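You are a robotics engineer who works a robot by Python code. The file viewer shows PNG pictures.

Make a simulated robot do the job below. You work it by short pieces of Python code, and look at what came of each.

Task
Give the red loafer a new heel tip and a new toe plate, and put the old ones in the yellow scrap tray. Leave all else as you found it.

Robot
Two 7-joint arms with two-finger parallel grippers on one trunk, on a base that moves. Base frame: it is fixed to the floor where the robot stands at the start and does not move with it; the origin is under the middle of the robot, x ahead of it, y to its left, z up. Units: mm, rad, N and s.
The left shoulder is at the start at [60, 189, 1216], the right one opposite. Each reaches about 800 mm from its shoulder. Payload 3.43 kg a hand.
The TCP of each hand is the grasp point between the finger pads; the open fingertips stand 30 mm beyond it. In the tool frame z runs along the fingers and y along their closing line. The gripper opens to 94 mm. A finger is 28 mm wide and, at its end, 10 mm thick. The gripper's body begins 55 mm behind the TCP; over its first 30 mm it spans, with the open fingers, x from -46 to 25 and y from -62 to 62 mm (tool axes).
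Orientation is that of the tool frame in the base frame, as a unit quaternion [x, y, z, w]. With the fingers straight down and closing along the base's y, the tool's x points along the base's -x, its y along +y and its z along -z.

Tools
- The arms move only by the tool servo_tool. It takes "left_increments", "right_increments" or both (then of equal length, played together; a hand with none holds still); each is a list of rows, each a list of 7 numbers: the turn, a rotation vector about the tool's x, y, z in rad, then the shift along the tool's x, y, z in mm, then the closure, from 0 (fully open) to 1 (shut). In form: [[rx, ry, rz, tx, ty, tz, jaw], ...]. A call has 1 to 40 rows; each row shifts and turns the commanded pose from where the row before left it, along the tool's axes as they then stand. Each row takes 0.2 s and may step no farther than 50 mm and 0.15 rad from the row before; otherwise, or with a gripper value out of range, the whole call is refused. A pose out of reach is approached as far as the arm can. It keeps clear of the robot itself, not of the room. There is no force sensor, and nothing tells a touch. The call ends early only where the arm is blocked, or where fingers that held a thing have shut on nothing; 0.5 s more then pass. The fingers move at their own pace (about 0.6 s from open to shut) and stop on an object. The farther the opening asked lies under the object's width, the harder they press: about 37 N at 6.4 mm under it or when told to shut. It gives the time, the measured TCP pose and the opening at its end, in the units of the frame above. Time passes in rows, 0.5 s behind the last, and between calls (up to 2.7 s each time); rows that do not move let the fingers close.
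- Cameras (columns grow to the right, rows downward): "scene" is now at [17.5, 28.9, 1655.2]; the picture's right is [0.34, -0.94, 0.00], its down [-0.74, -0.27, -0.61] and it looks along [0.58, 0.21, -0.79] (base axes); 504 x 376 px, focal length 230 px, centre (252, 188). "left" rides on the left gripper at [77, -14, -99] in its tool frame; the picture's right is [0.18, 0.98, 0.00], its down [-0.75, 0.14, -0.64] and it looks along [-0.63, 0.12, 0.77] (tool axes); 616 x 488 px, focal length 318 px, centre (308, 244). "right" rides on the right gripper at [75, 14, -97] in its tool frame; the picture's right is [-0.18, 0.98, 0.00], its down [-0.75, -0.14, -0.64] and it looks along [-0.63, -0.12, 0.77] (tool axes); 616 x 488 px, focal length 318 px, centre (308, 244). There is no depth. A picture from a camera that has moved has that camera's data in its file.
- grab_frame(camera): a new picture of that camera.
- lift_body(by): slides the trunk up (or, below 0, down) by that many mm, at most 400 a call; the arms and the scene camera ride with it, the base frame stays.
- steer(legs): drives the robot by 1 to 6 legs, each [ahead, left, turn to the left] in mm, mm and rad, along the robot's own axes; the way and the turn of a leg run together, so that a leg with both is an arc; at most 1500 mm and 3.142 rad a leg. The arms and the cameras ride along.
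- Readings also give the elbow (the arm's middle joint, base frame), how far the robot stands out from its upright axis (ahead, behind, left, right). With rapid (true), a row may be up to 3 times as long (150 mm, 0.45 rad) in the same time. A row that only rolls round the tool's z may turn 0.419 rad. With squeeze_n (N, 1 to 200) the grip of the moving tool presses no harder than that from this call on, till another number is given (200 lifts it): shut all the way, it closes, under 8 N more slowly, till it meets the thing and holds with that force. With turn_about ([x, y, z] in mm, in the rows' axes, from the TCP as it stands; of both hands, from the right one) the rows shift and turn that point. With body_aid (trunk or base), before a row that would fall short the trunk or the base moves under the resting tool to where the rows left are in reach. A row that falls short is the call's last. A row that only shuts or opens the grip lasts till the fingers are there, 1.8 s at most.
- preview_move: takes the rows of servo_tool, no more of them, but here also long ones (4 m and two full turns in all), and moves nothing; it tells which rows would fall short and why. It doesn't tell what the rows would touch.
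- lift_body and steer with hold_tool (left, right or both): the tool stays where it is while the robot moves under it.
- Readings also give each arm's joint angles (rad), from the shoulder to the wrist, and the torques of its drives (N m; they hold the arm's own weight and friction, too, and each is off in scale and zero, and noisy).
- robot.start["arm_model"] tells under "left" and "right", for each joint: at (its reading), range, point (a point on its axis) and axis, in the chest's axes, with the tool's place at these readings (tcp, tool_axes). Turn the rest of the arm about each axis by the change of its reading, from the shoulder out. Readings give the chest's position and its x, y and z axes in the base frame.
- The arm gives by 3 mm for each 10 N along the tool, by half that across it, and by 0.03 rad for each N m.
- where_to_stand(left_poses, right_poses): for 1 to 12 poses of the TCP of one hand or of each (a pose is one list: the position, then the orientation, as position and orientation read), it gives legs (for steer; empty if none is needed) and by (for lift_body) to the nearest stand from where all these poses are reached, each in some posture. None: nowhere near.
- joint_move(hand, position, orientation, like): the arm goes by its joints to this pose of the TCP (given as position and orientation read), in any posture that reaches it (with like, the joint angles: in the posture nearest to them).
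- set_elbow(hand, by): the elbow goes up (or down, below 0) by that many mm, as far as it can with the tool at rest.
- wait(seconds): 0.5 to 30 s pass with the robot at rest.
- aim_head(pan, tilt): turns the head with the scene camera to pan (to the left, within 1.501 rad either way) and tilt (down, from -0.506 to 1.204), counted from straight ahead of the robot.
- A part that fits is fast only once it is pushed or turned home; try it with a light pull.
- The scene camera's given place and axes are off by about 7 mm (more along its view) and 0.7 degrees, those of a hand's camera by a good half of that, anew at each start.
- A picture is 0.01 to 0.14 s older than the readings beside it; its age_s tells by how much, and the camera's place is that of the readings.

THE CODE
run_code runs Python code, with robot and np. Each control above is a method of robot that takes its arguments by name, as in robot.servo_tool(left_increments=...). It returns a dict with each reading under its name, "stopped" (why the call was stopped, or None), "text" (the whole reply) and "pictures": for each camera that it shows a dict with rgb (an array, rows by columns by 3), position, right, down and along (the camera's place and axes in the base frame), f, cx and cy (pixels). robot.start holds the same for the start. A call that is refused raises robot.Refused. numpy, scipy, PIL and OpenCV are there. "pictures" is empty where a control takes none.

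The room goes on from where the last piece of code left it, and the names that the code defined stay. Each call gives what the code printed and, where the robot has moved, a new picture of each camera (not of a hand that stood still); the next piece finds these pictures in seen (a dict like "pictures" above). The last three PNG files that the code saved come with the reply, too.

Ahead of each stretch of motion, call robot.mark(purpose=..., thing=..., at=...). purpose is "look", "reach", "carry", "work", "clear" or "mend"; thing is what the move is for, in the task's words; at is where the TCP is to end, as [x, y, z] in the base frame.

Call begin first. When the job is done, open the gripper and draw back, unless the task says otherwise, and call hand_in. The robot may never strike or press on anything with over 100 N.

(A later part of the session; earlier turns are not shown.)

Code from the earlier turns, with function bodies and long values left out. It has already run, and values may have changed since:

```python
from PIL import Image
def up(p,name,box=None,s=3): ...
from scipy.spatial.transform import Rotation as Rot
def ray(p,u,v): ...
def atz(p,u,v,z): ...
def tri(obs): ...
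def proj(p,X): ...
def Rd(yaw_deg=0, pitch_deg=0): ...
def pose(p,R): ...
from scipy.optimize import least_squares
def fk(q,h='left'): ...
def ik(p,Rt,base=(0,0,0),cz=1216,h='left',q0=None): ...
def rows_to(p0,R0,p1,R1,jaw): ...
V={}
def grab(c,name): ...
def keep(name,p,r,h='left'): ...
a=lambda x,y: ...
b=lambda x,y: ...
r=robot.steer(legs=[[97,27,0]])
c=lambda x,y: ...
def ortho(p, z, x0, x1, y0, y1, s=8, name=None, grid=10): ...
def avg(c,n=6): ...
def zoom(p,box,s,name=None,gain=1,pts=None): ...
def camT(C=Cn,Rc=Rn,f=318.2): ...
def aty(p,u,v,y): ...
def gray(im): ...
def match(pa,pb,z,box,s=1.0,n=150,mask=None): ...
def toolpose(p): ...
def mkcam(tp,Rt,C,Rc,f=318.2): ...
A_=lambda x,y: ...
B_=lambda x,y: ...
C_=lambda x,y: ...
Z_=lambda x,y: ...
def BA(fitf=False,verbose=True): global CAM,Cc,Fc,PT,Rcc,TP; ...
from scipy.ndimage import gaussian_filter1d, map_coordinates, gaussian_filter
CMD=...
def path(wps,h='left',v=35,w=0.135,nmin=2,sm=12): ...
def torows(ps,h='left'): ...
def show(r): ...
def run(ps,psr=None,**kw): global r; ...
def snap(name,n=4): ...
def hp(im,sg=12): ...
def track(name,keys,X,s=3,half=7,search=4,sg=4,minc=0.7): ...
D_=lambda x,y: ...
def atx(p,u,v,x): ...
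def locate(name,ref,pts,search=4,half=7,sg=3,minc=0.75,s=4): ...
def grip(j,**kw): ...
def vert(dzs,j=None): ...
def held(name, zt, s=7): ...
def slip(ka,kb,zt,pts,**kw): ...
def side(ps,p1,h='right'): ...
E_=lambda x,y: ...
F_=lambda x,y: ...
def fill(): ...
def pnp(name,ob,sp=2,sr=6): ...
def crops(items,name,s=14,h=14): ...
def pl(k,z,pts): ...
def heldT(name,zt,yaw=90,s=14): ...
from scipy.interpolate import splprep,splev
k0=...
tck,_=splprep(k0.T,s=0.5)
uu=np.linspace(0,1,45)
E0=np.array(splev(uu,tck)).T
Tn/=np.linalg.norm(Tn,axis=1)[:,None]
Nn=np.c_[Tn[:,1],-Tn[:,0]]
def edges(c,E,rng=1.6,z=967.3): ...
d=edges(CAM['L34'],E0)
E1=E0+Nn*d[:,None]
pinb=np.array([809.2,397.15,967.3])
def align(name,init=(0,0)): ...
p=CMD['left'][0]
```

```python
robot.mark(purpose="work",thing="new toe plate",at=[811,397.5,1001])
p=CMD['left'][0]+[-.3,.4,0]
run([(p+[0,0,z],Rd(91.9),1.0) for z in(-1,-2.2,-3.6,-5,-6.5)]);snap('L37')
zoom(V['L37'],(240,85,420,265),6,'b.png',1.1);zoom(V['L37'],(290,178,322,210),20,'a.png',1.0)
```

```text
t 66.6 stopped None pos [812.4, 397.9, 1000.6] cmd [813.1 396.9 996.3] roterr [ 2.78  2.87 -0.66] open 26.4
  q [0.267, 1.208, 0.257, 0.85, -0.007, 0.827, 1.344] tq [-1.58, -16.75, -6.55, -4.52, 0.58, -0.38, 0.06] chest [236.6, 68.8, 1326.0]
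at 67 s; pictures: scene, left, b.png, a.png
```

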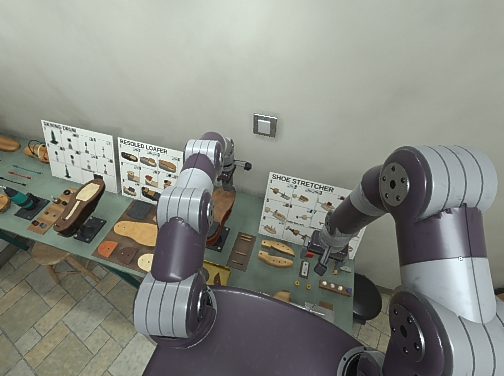

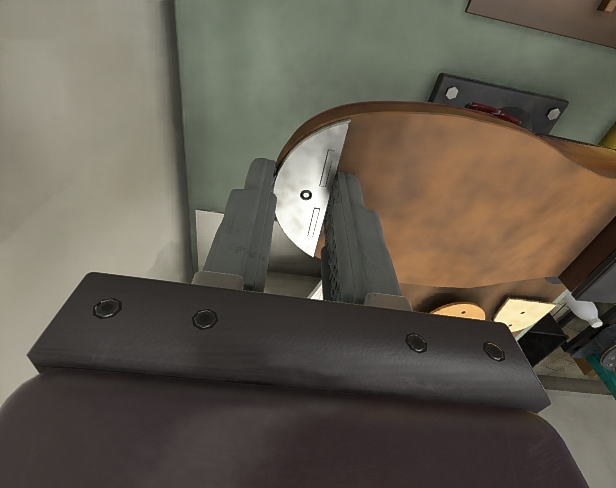

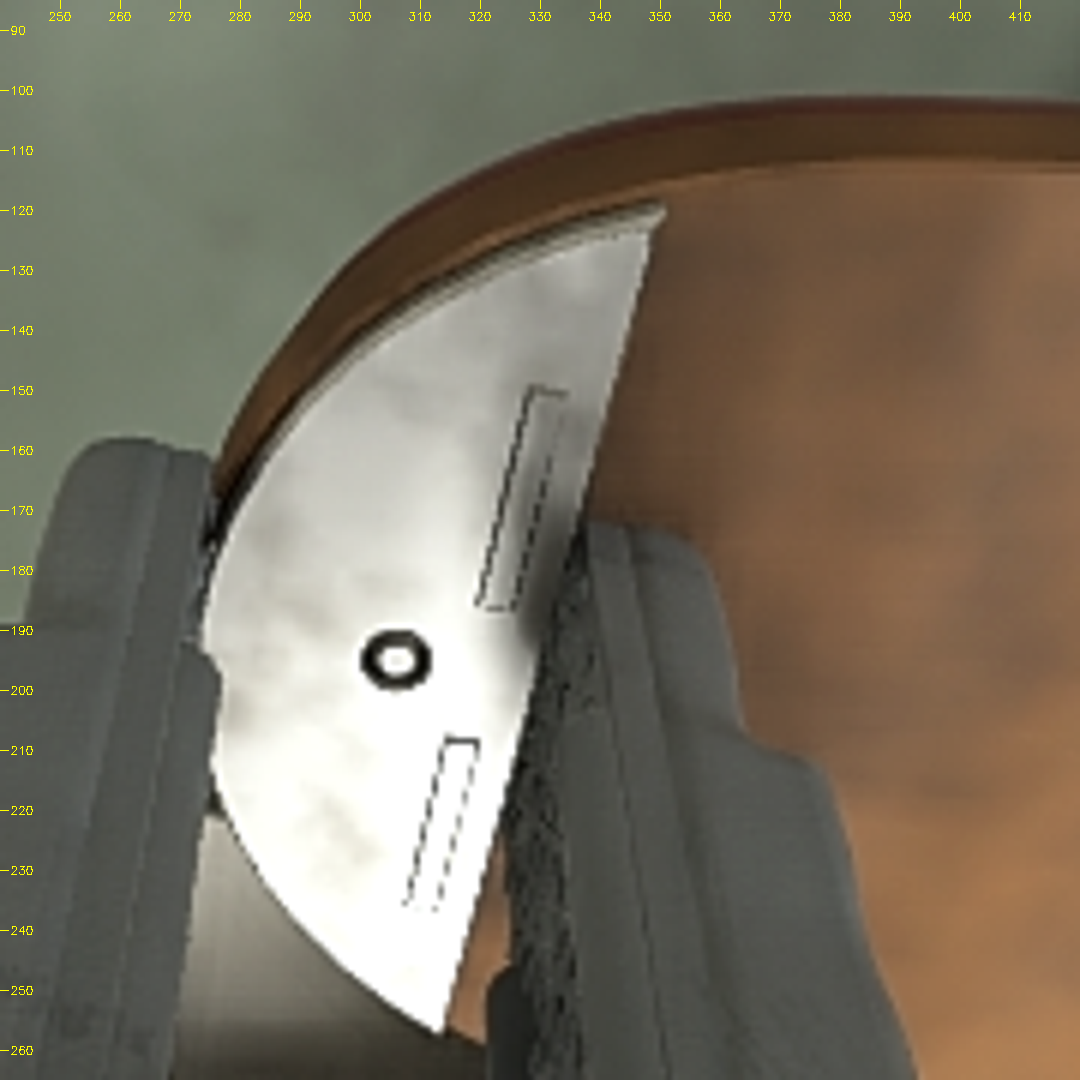

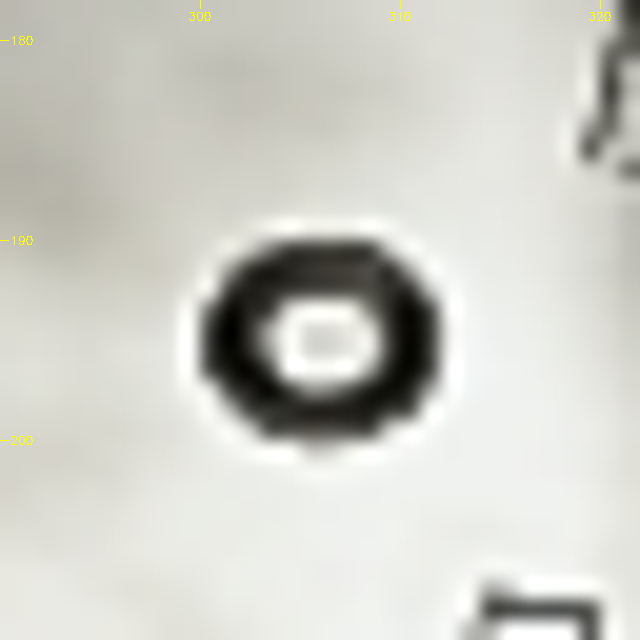

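```python
robot.mark(purpose="work",thing="new toe plate",at=[811,397.5,1000])
run(vert([-2,-2,-2,-1.5]));snap('L38')
Image.fromarray(np.hstack([zoom(V[k],(255,90,385,265),5,None,1.0) for k in('L37','L38')])).save('a.png')
```

```text
t 67.5 stopped None pos [810.5, 396.4, 999.6] cmd [813.1 396.9 988.8] roterr [ 1.34  4.26 -0.66] open 26.4
  q [0.267, 1.229, 0.244, 0.831, -0.007, 0.841, 1.342] tq [-0.14, -8.92, -2.98, -1.42, 0.43, -1.0, -0.02] chest [234.0, 67.6, 1324.8]
at 68 s; pictures: scene, a.png
```

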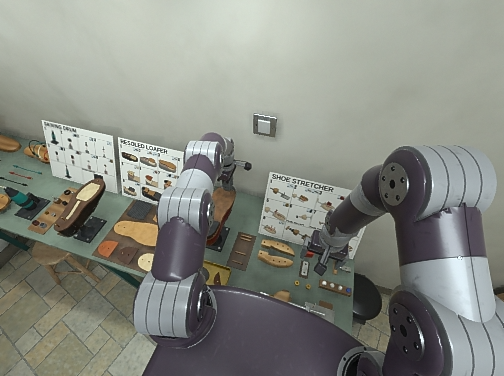

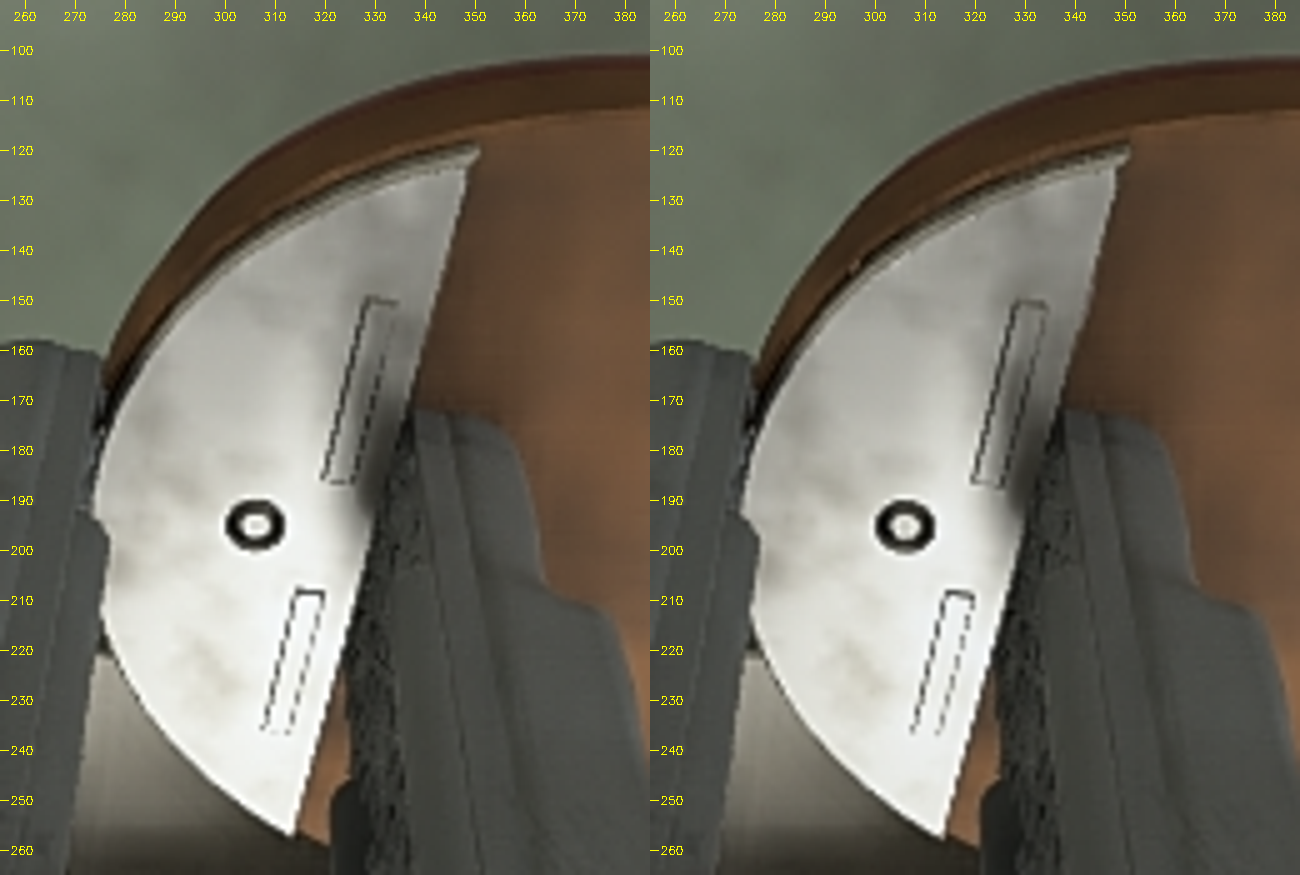

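```python
robot.mark(purpose="work",thing="new toe plate",at=[811,397.5,1004])
run(vert([4,4,3]));snap('L39')
run(vert([0,1,1,1.2,1.2]),squeeze_n=3);snap('L40')
Image.fromarray(np.hstack([zoom(V[k],(255,90,385,265),5,None,1.0) for k in('L39','L40')])).save('a.png')
Image.fromarray(np.vstack([zoom(V[k],(150,0,616,300),2,None,1.2) for k in('L39','L40')])).save('b.png')
```

```text
t 68.3 stopped None pos [811.2, 397.7, 999.8] cmd [813.1 396.9 999.8] roterr [ 2.83  0.05 -2.05] open 26.4
  q [0.267, 1.203, 0.26, 0.855, -0.005, 0.822, 1.344] tq [-0.74, -20.71, -8.07, -5.18, 0.14, -0.19, 0.07] chest [237.6, 69.4, 1324.1]
t 70.1 stopped stopped in row 5 (left hand): the held thing left the tool; the commanded pose is now the measured one pos [812.5, 395.6, 1004.5] cmd [ 813.1  396.9 1004.2] roterr [4.22 1.48 6.44] open 20.2
  q [0.265, 1.19, 0.262, 0.864, -0.003, 0.827, 1.351] tq [0.43, -19.72, -7.61, -5.01, 0.13, -0.11, 0.02] chest [238.0, 69.4, 1324.4]
at 70 s; pictures: scene, left, a.png, b.png
```

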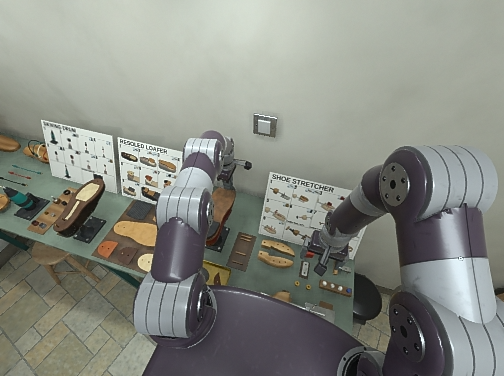

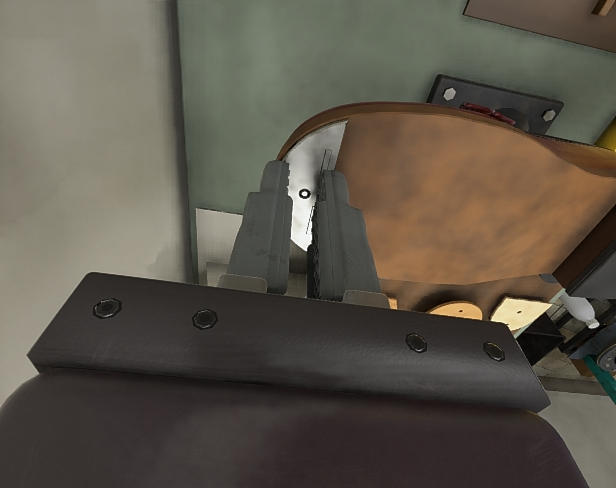

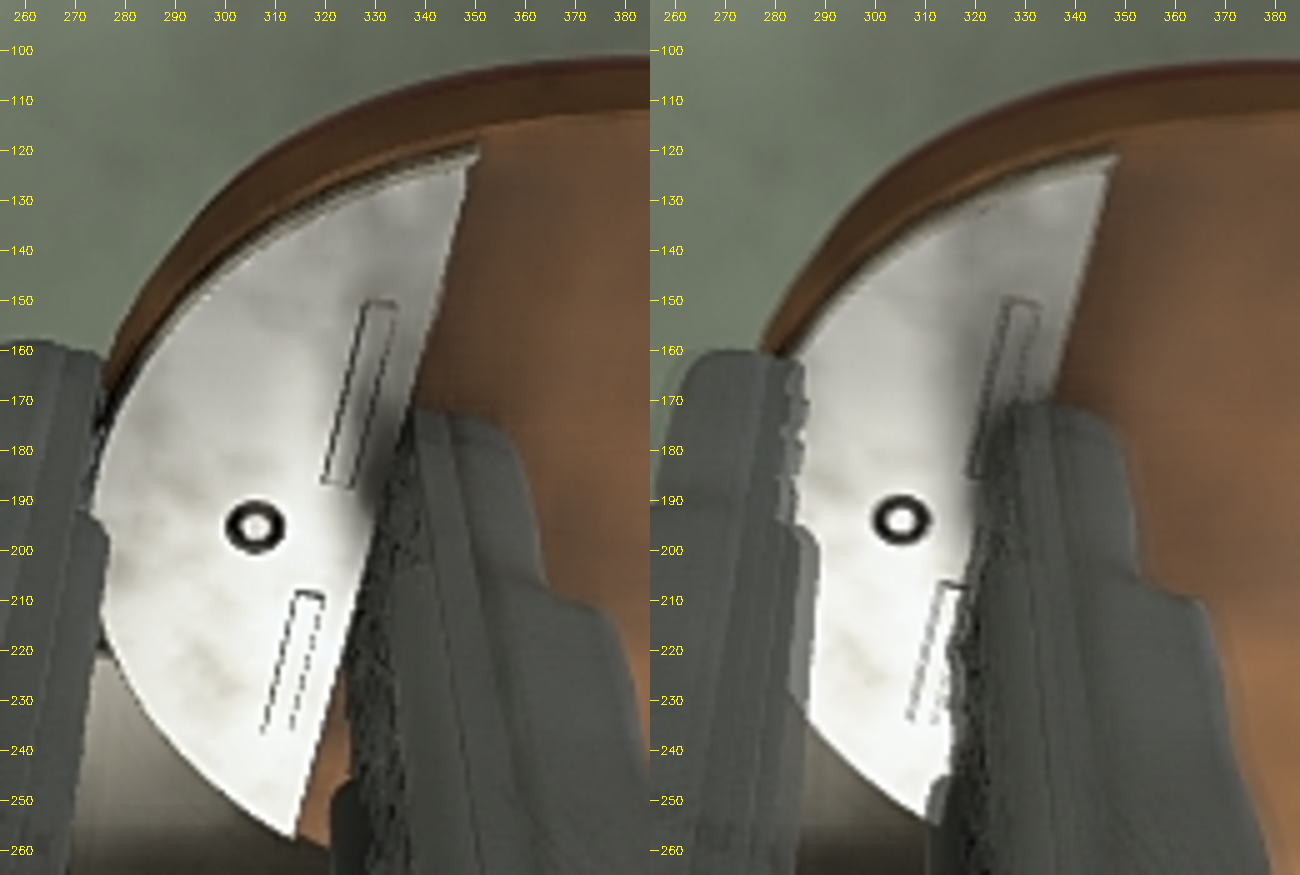

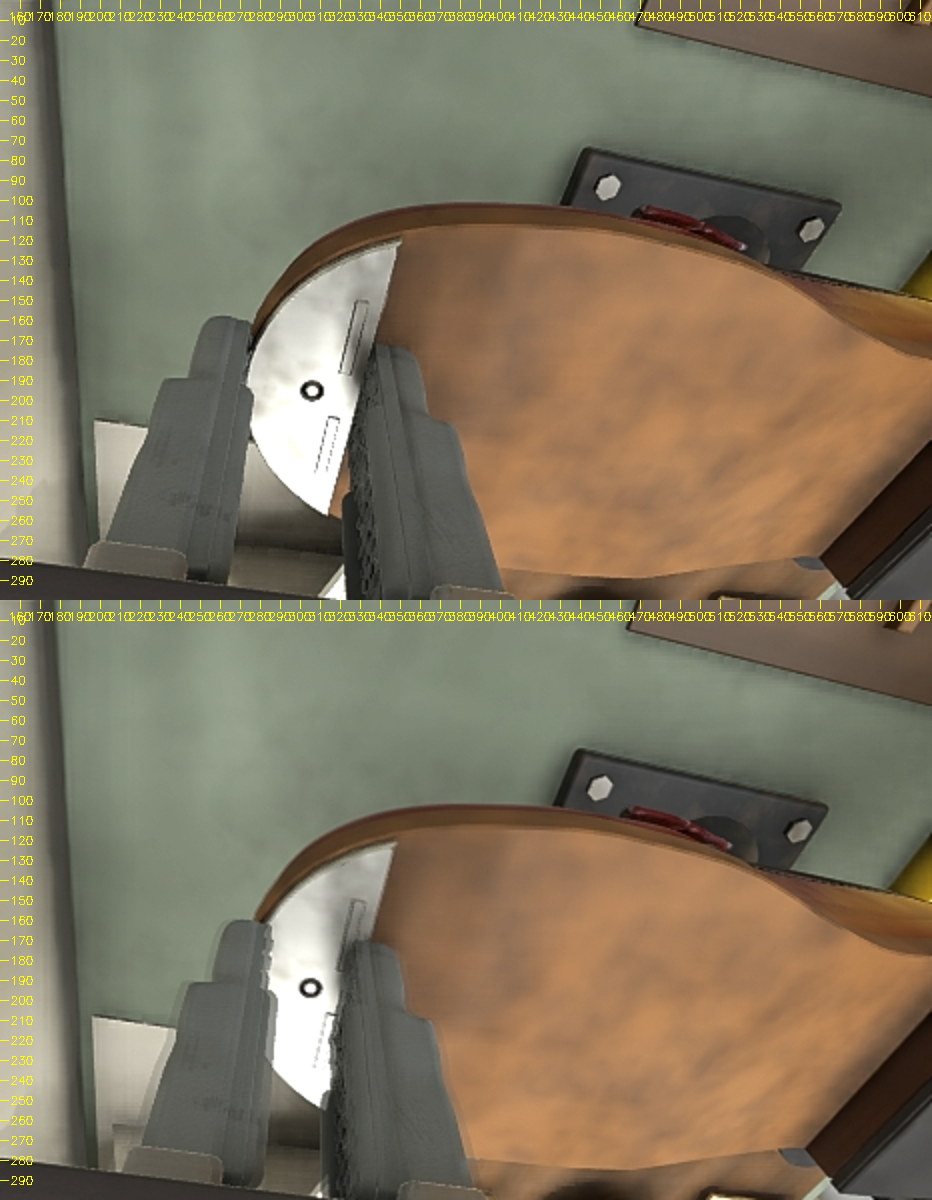

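```python
CMD['left']=[np.array(r['left_position']),Rot.from_quat(r['left_orientation']),0.75]
robot.mark(purpose="clear",thing="red loafer",at=[660,375,1135])
ps=path([([808,395.5,1035],Rd(92),.5),([660,375,1135],Rd(92),0)],v=32)
pv=robot.preview_move(left_increments=torows(ps))['text'];print(len(ps),pv)
if pv.startswith('every'):
    run(ps,squeeze_n=200);snap('L41')
    zoom(V['L41'],(60,0,616,260),3,'a.png',1.3)
    p,_=avg('scene',4);Image.fromarray(np.vstack([zoom(q,(0,110,380,330),3) for q in(V['S3'],p)])).save('b.png')
    Image.fromarray(np.clip(np.hstack([ortho(CAM[k],970,545,835,335,455,4) for k in('L3','L41')])*1.2,0,255).astype(np.uint8)).save('c.png')
```

```text
9 every row is in reach
t 72.7 stopped None pos [658.0, 376.5, 1136.6] cmd [ 660.  375. 1135.] roterr [-2.78 -2.88  1.86] open 93.9
  q [0.323, 0.347, 0.541, 1.665, 0.007, 0.583, 1.281] tq [0.64, -12.33, -6.76, -4.09, -0.08, -0.08, 0.1] chest [236.5, 69.6, 1325.9]
at 73 s; pictures: scene, left, a.png, b.png, c.png
```

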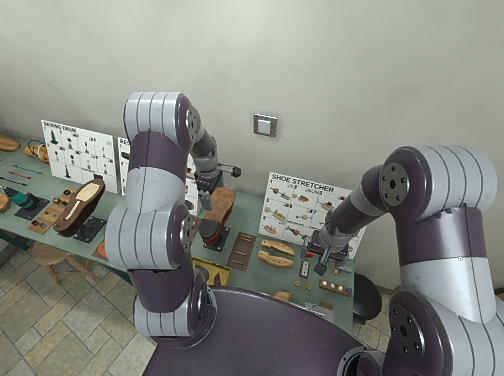

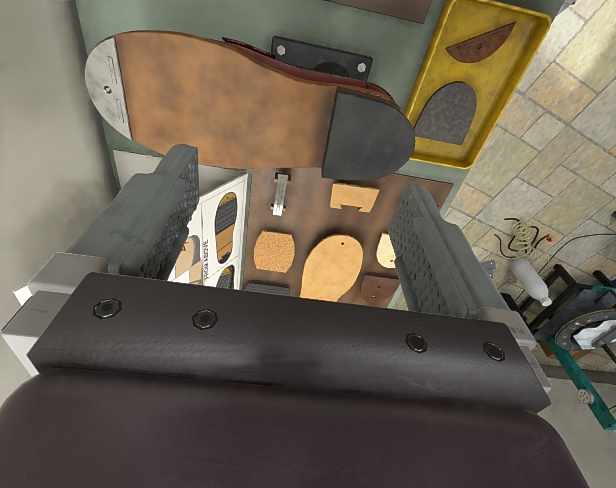

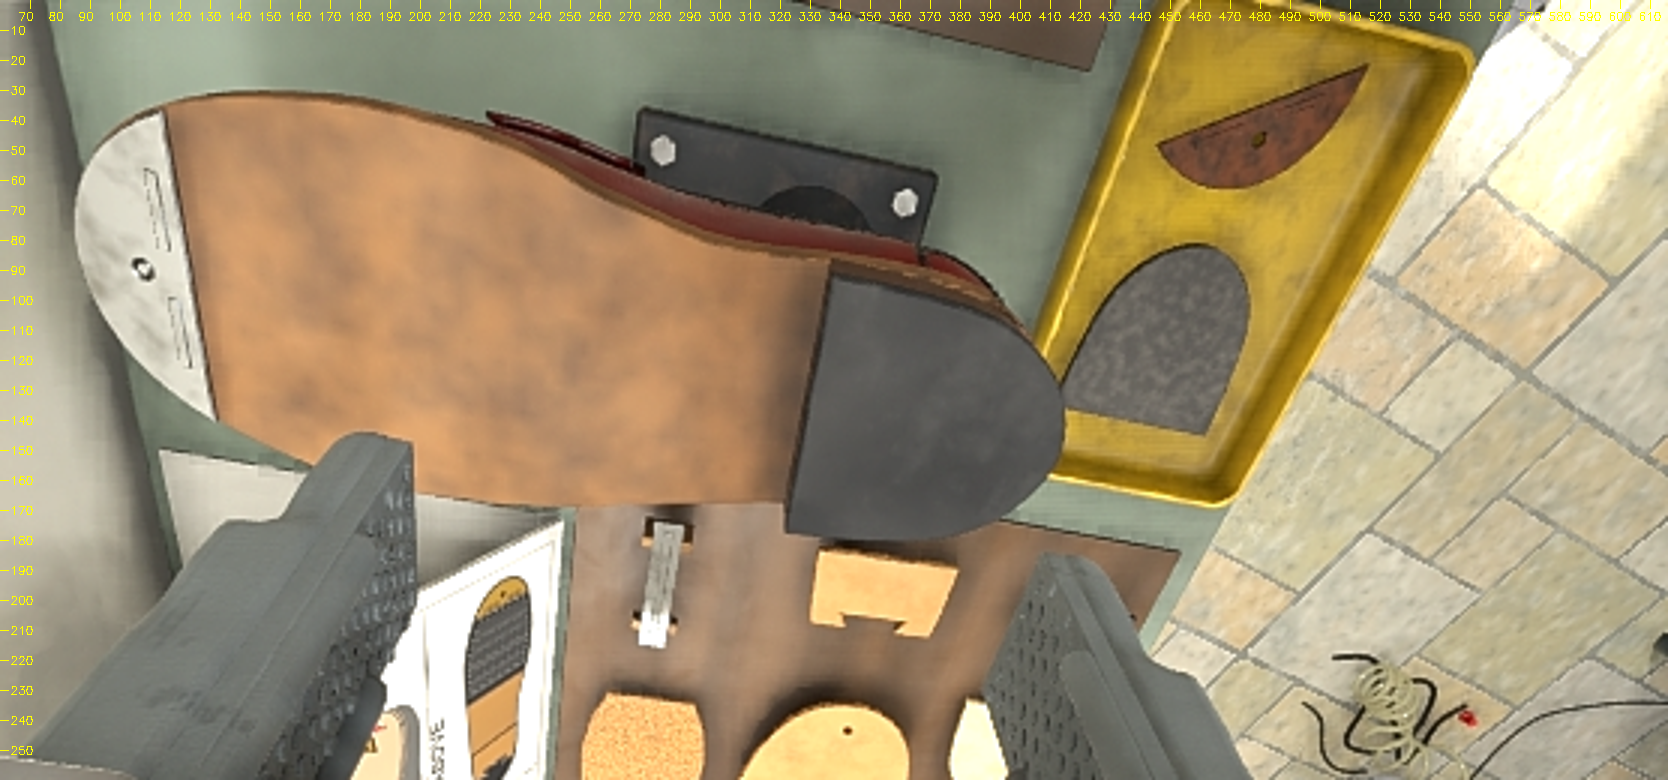

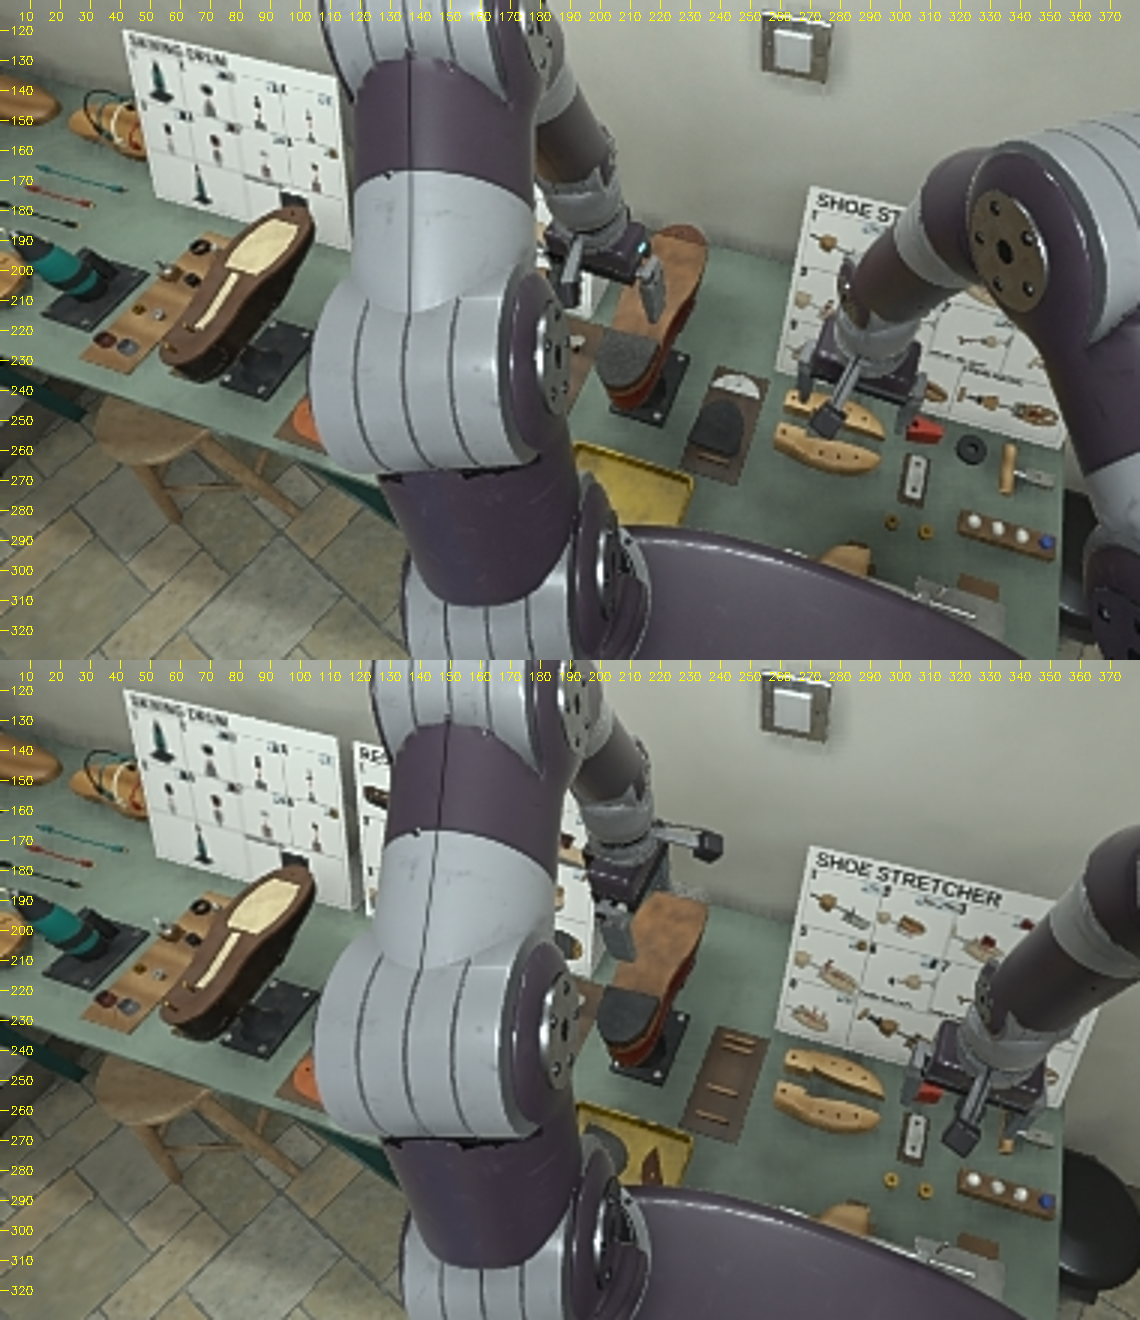

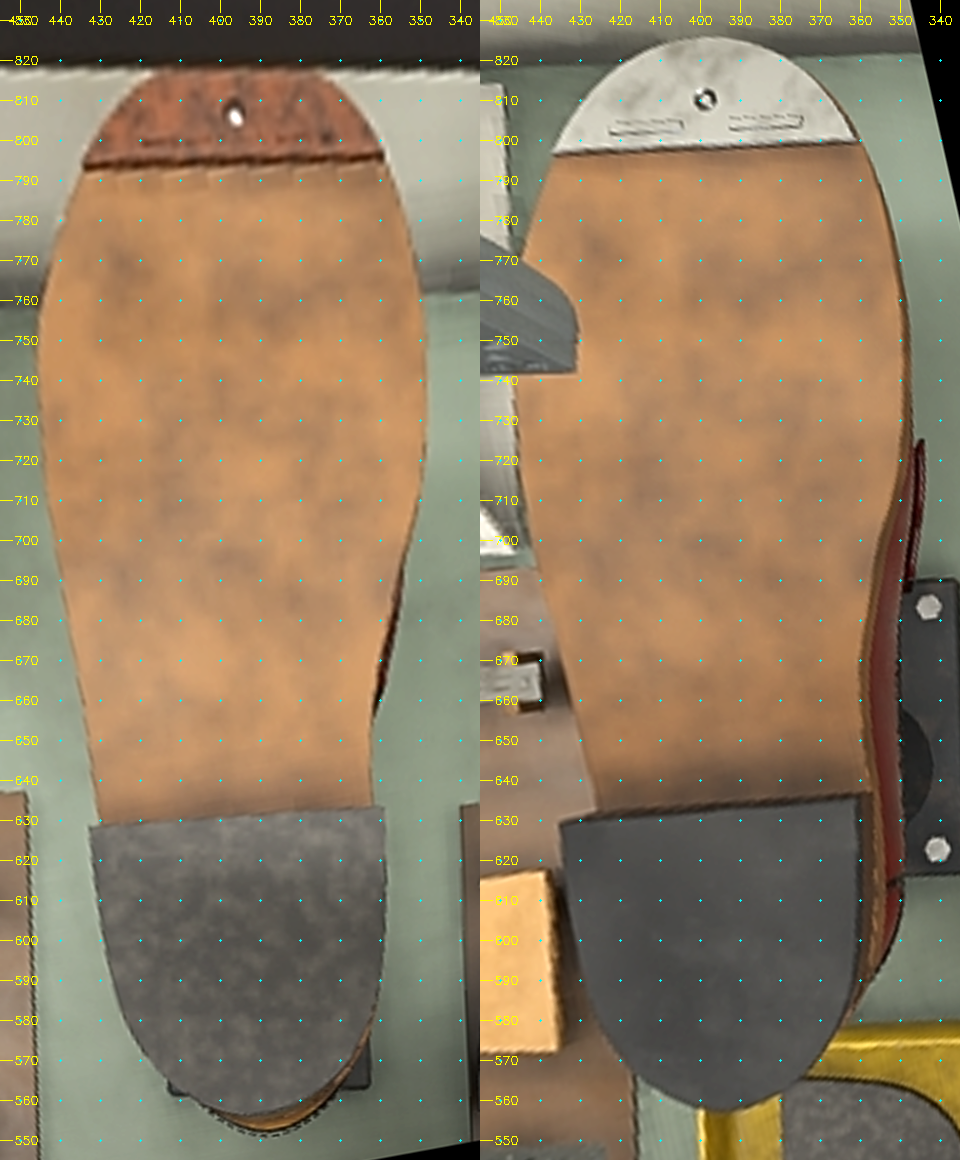

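Request:
hand_in()

```text
Handed in.
```

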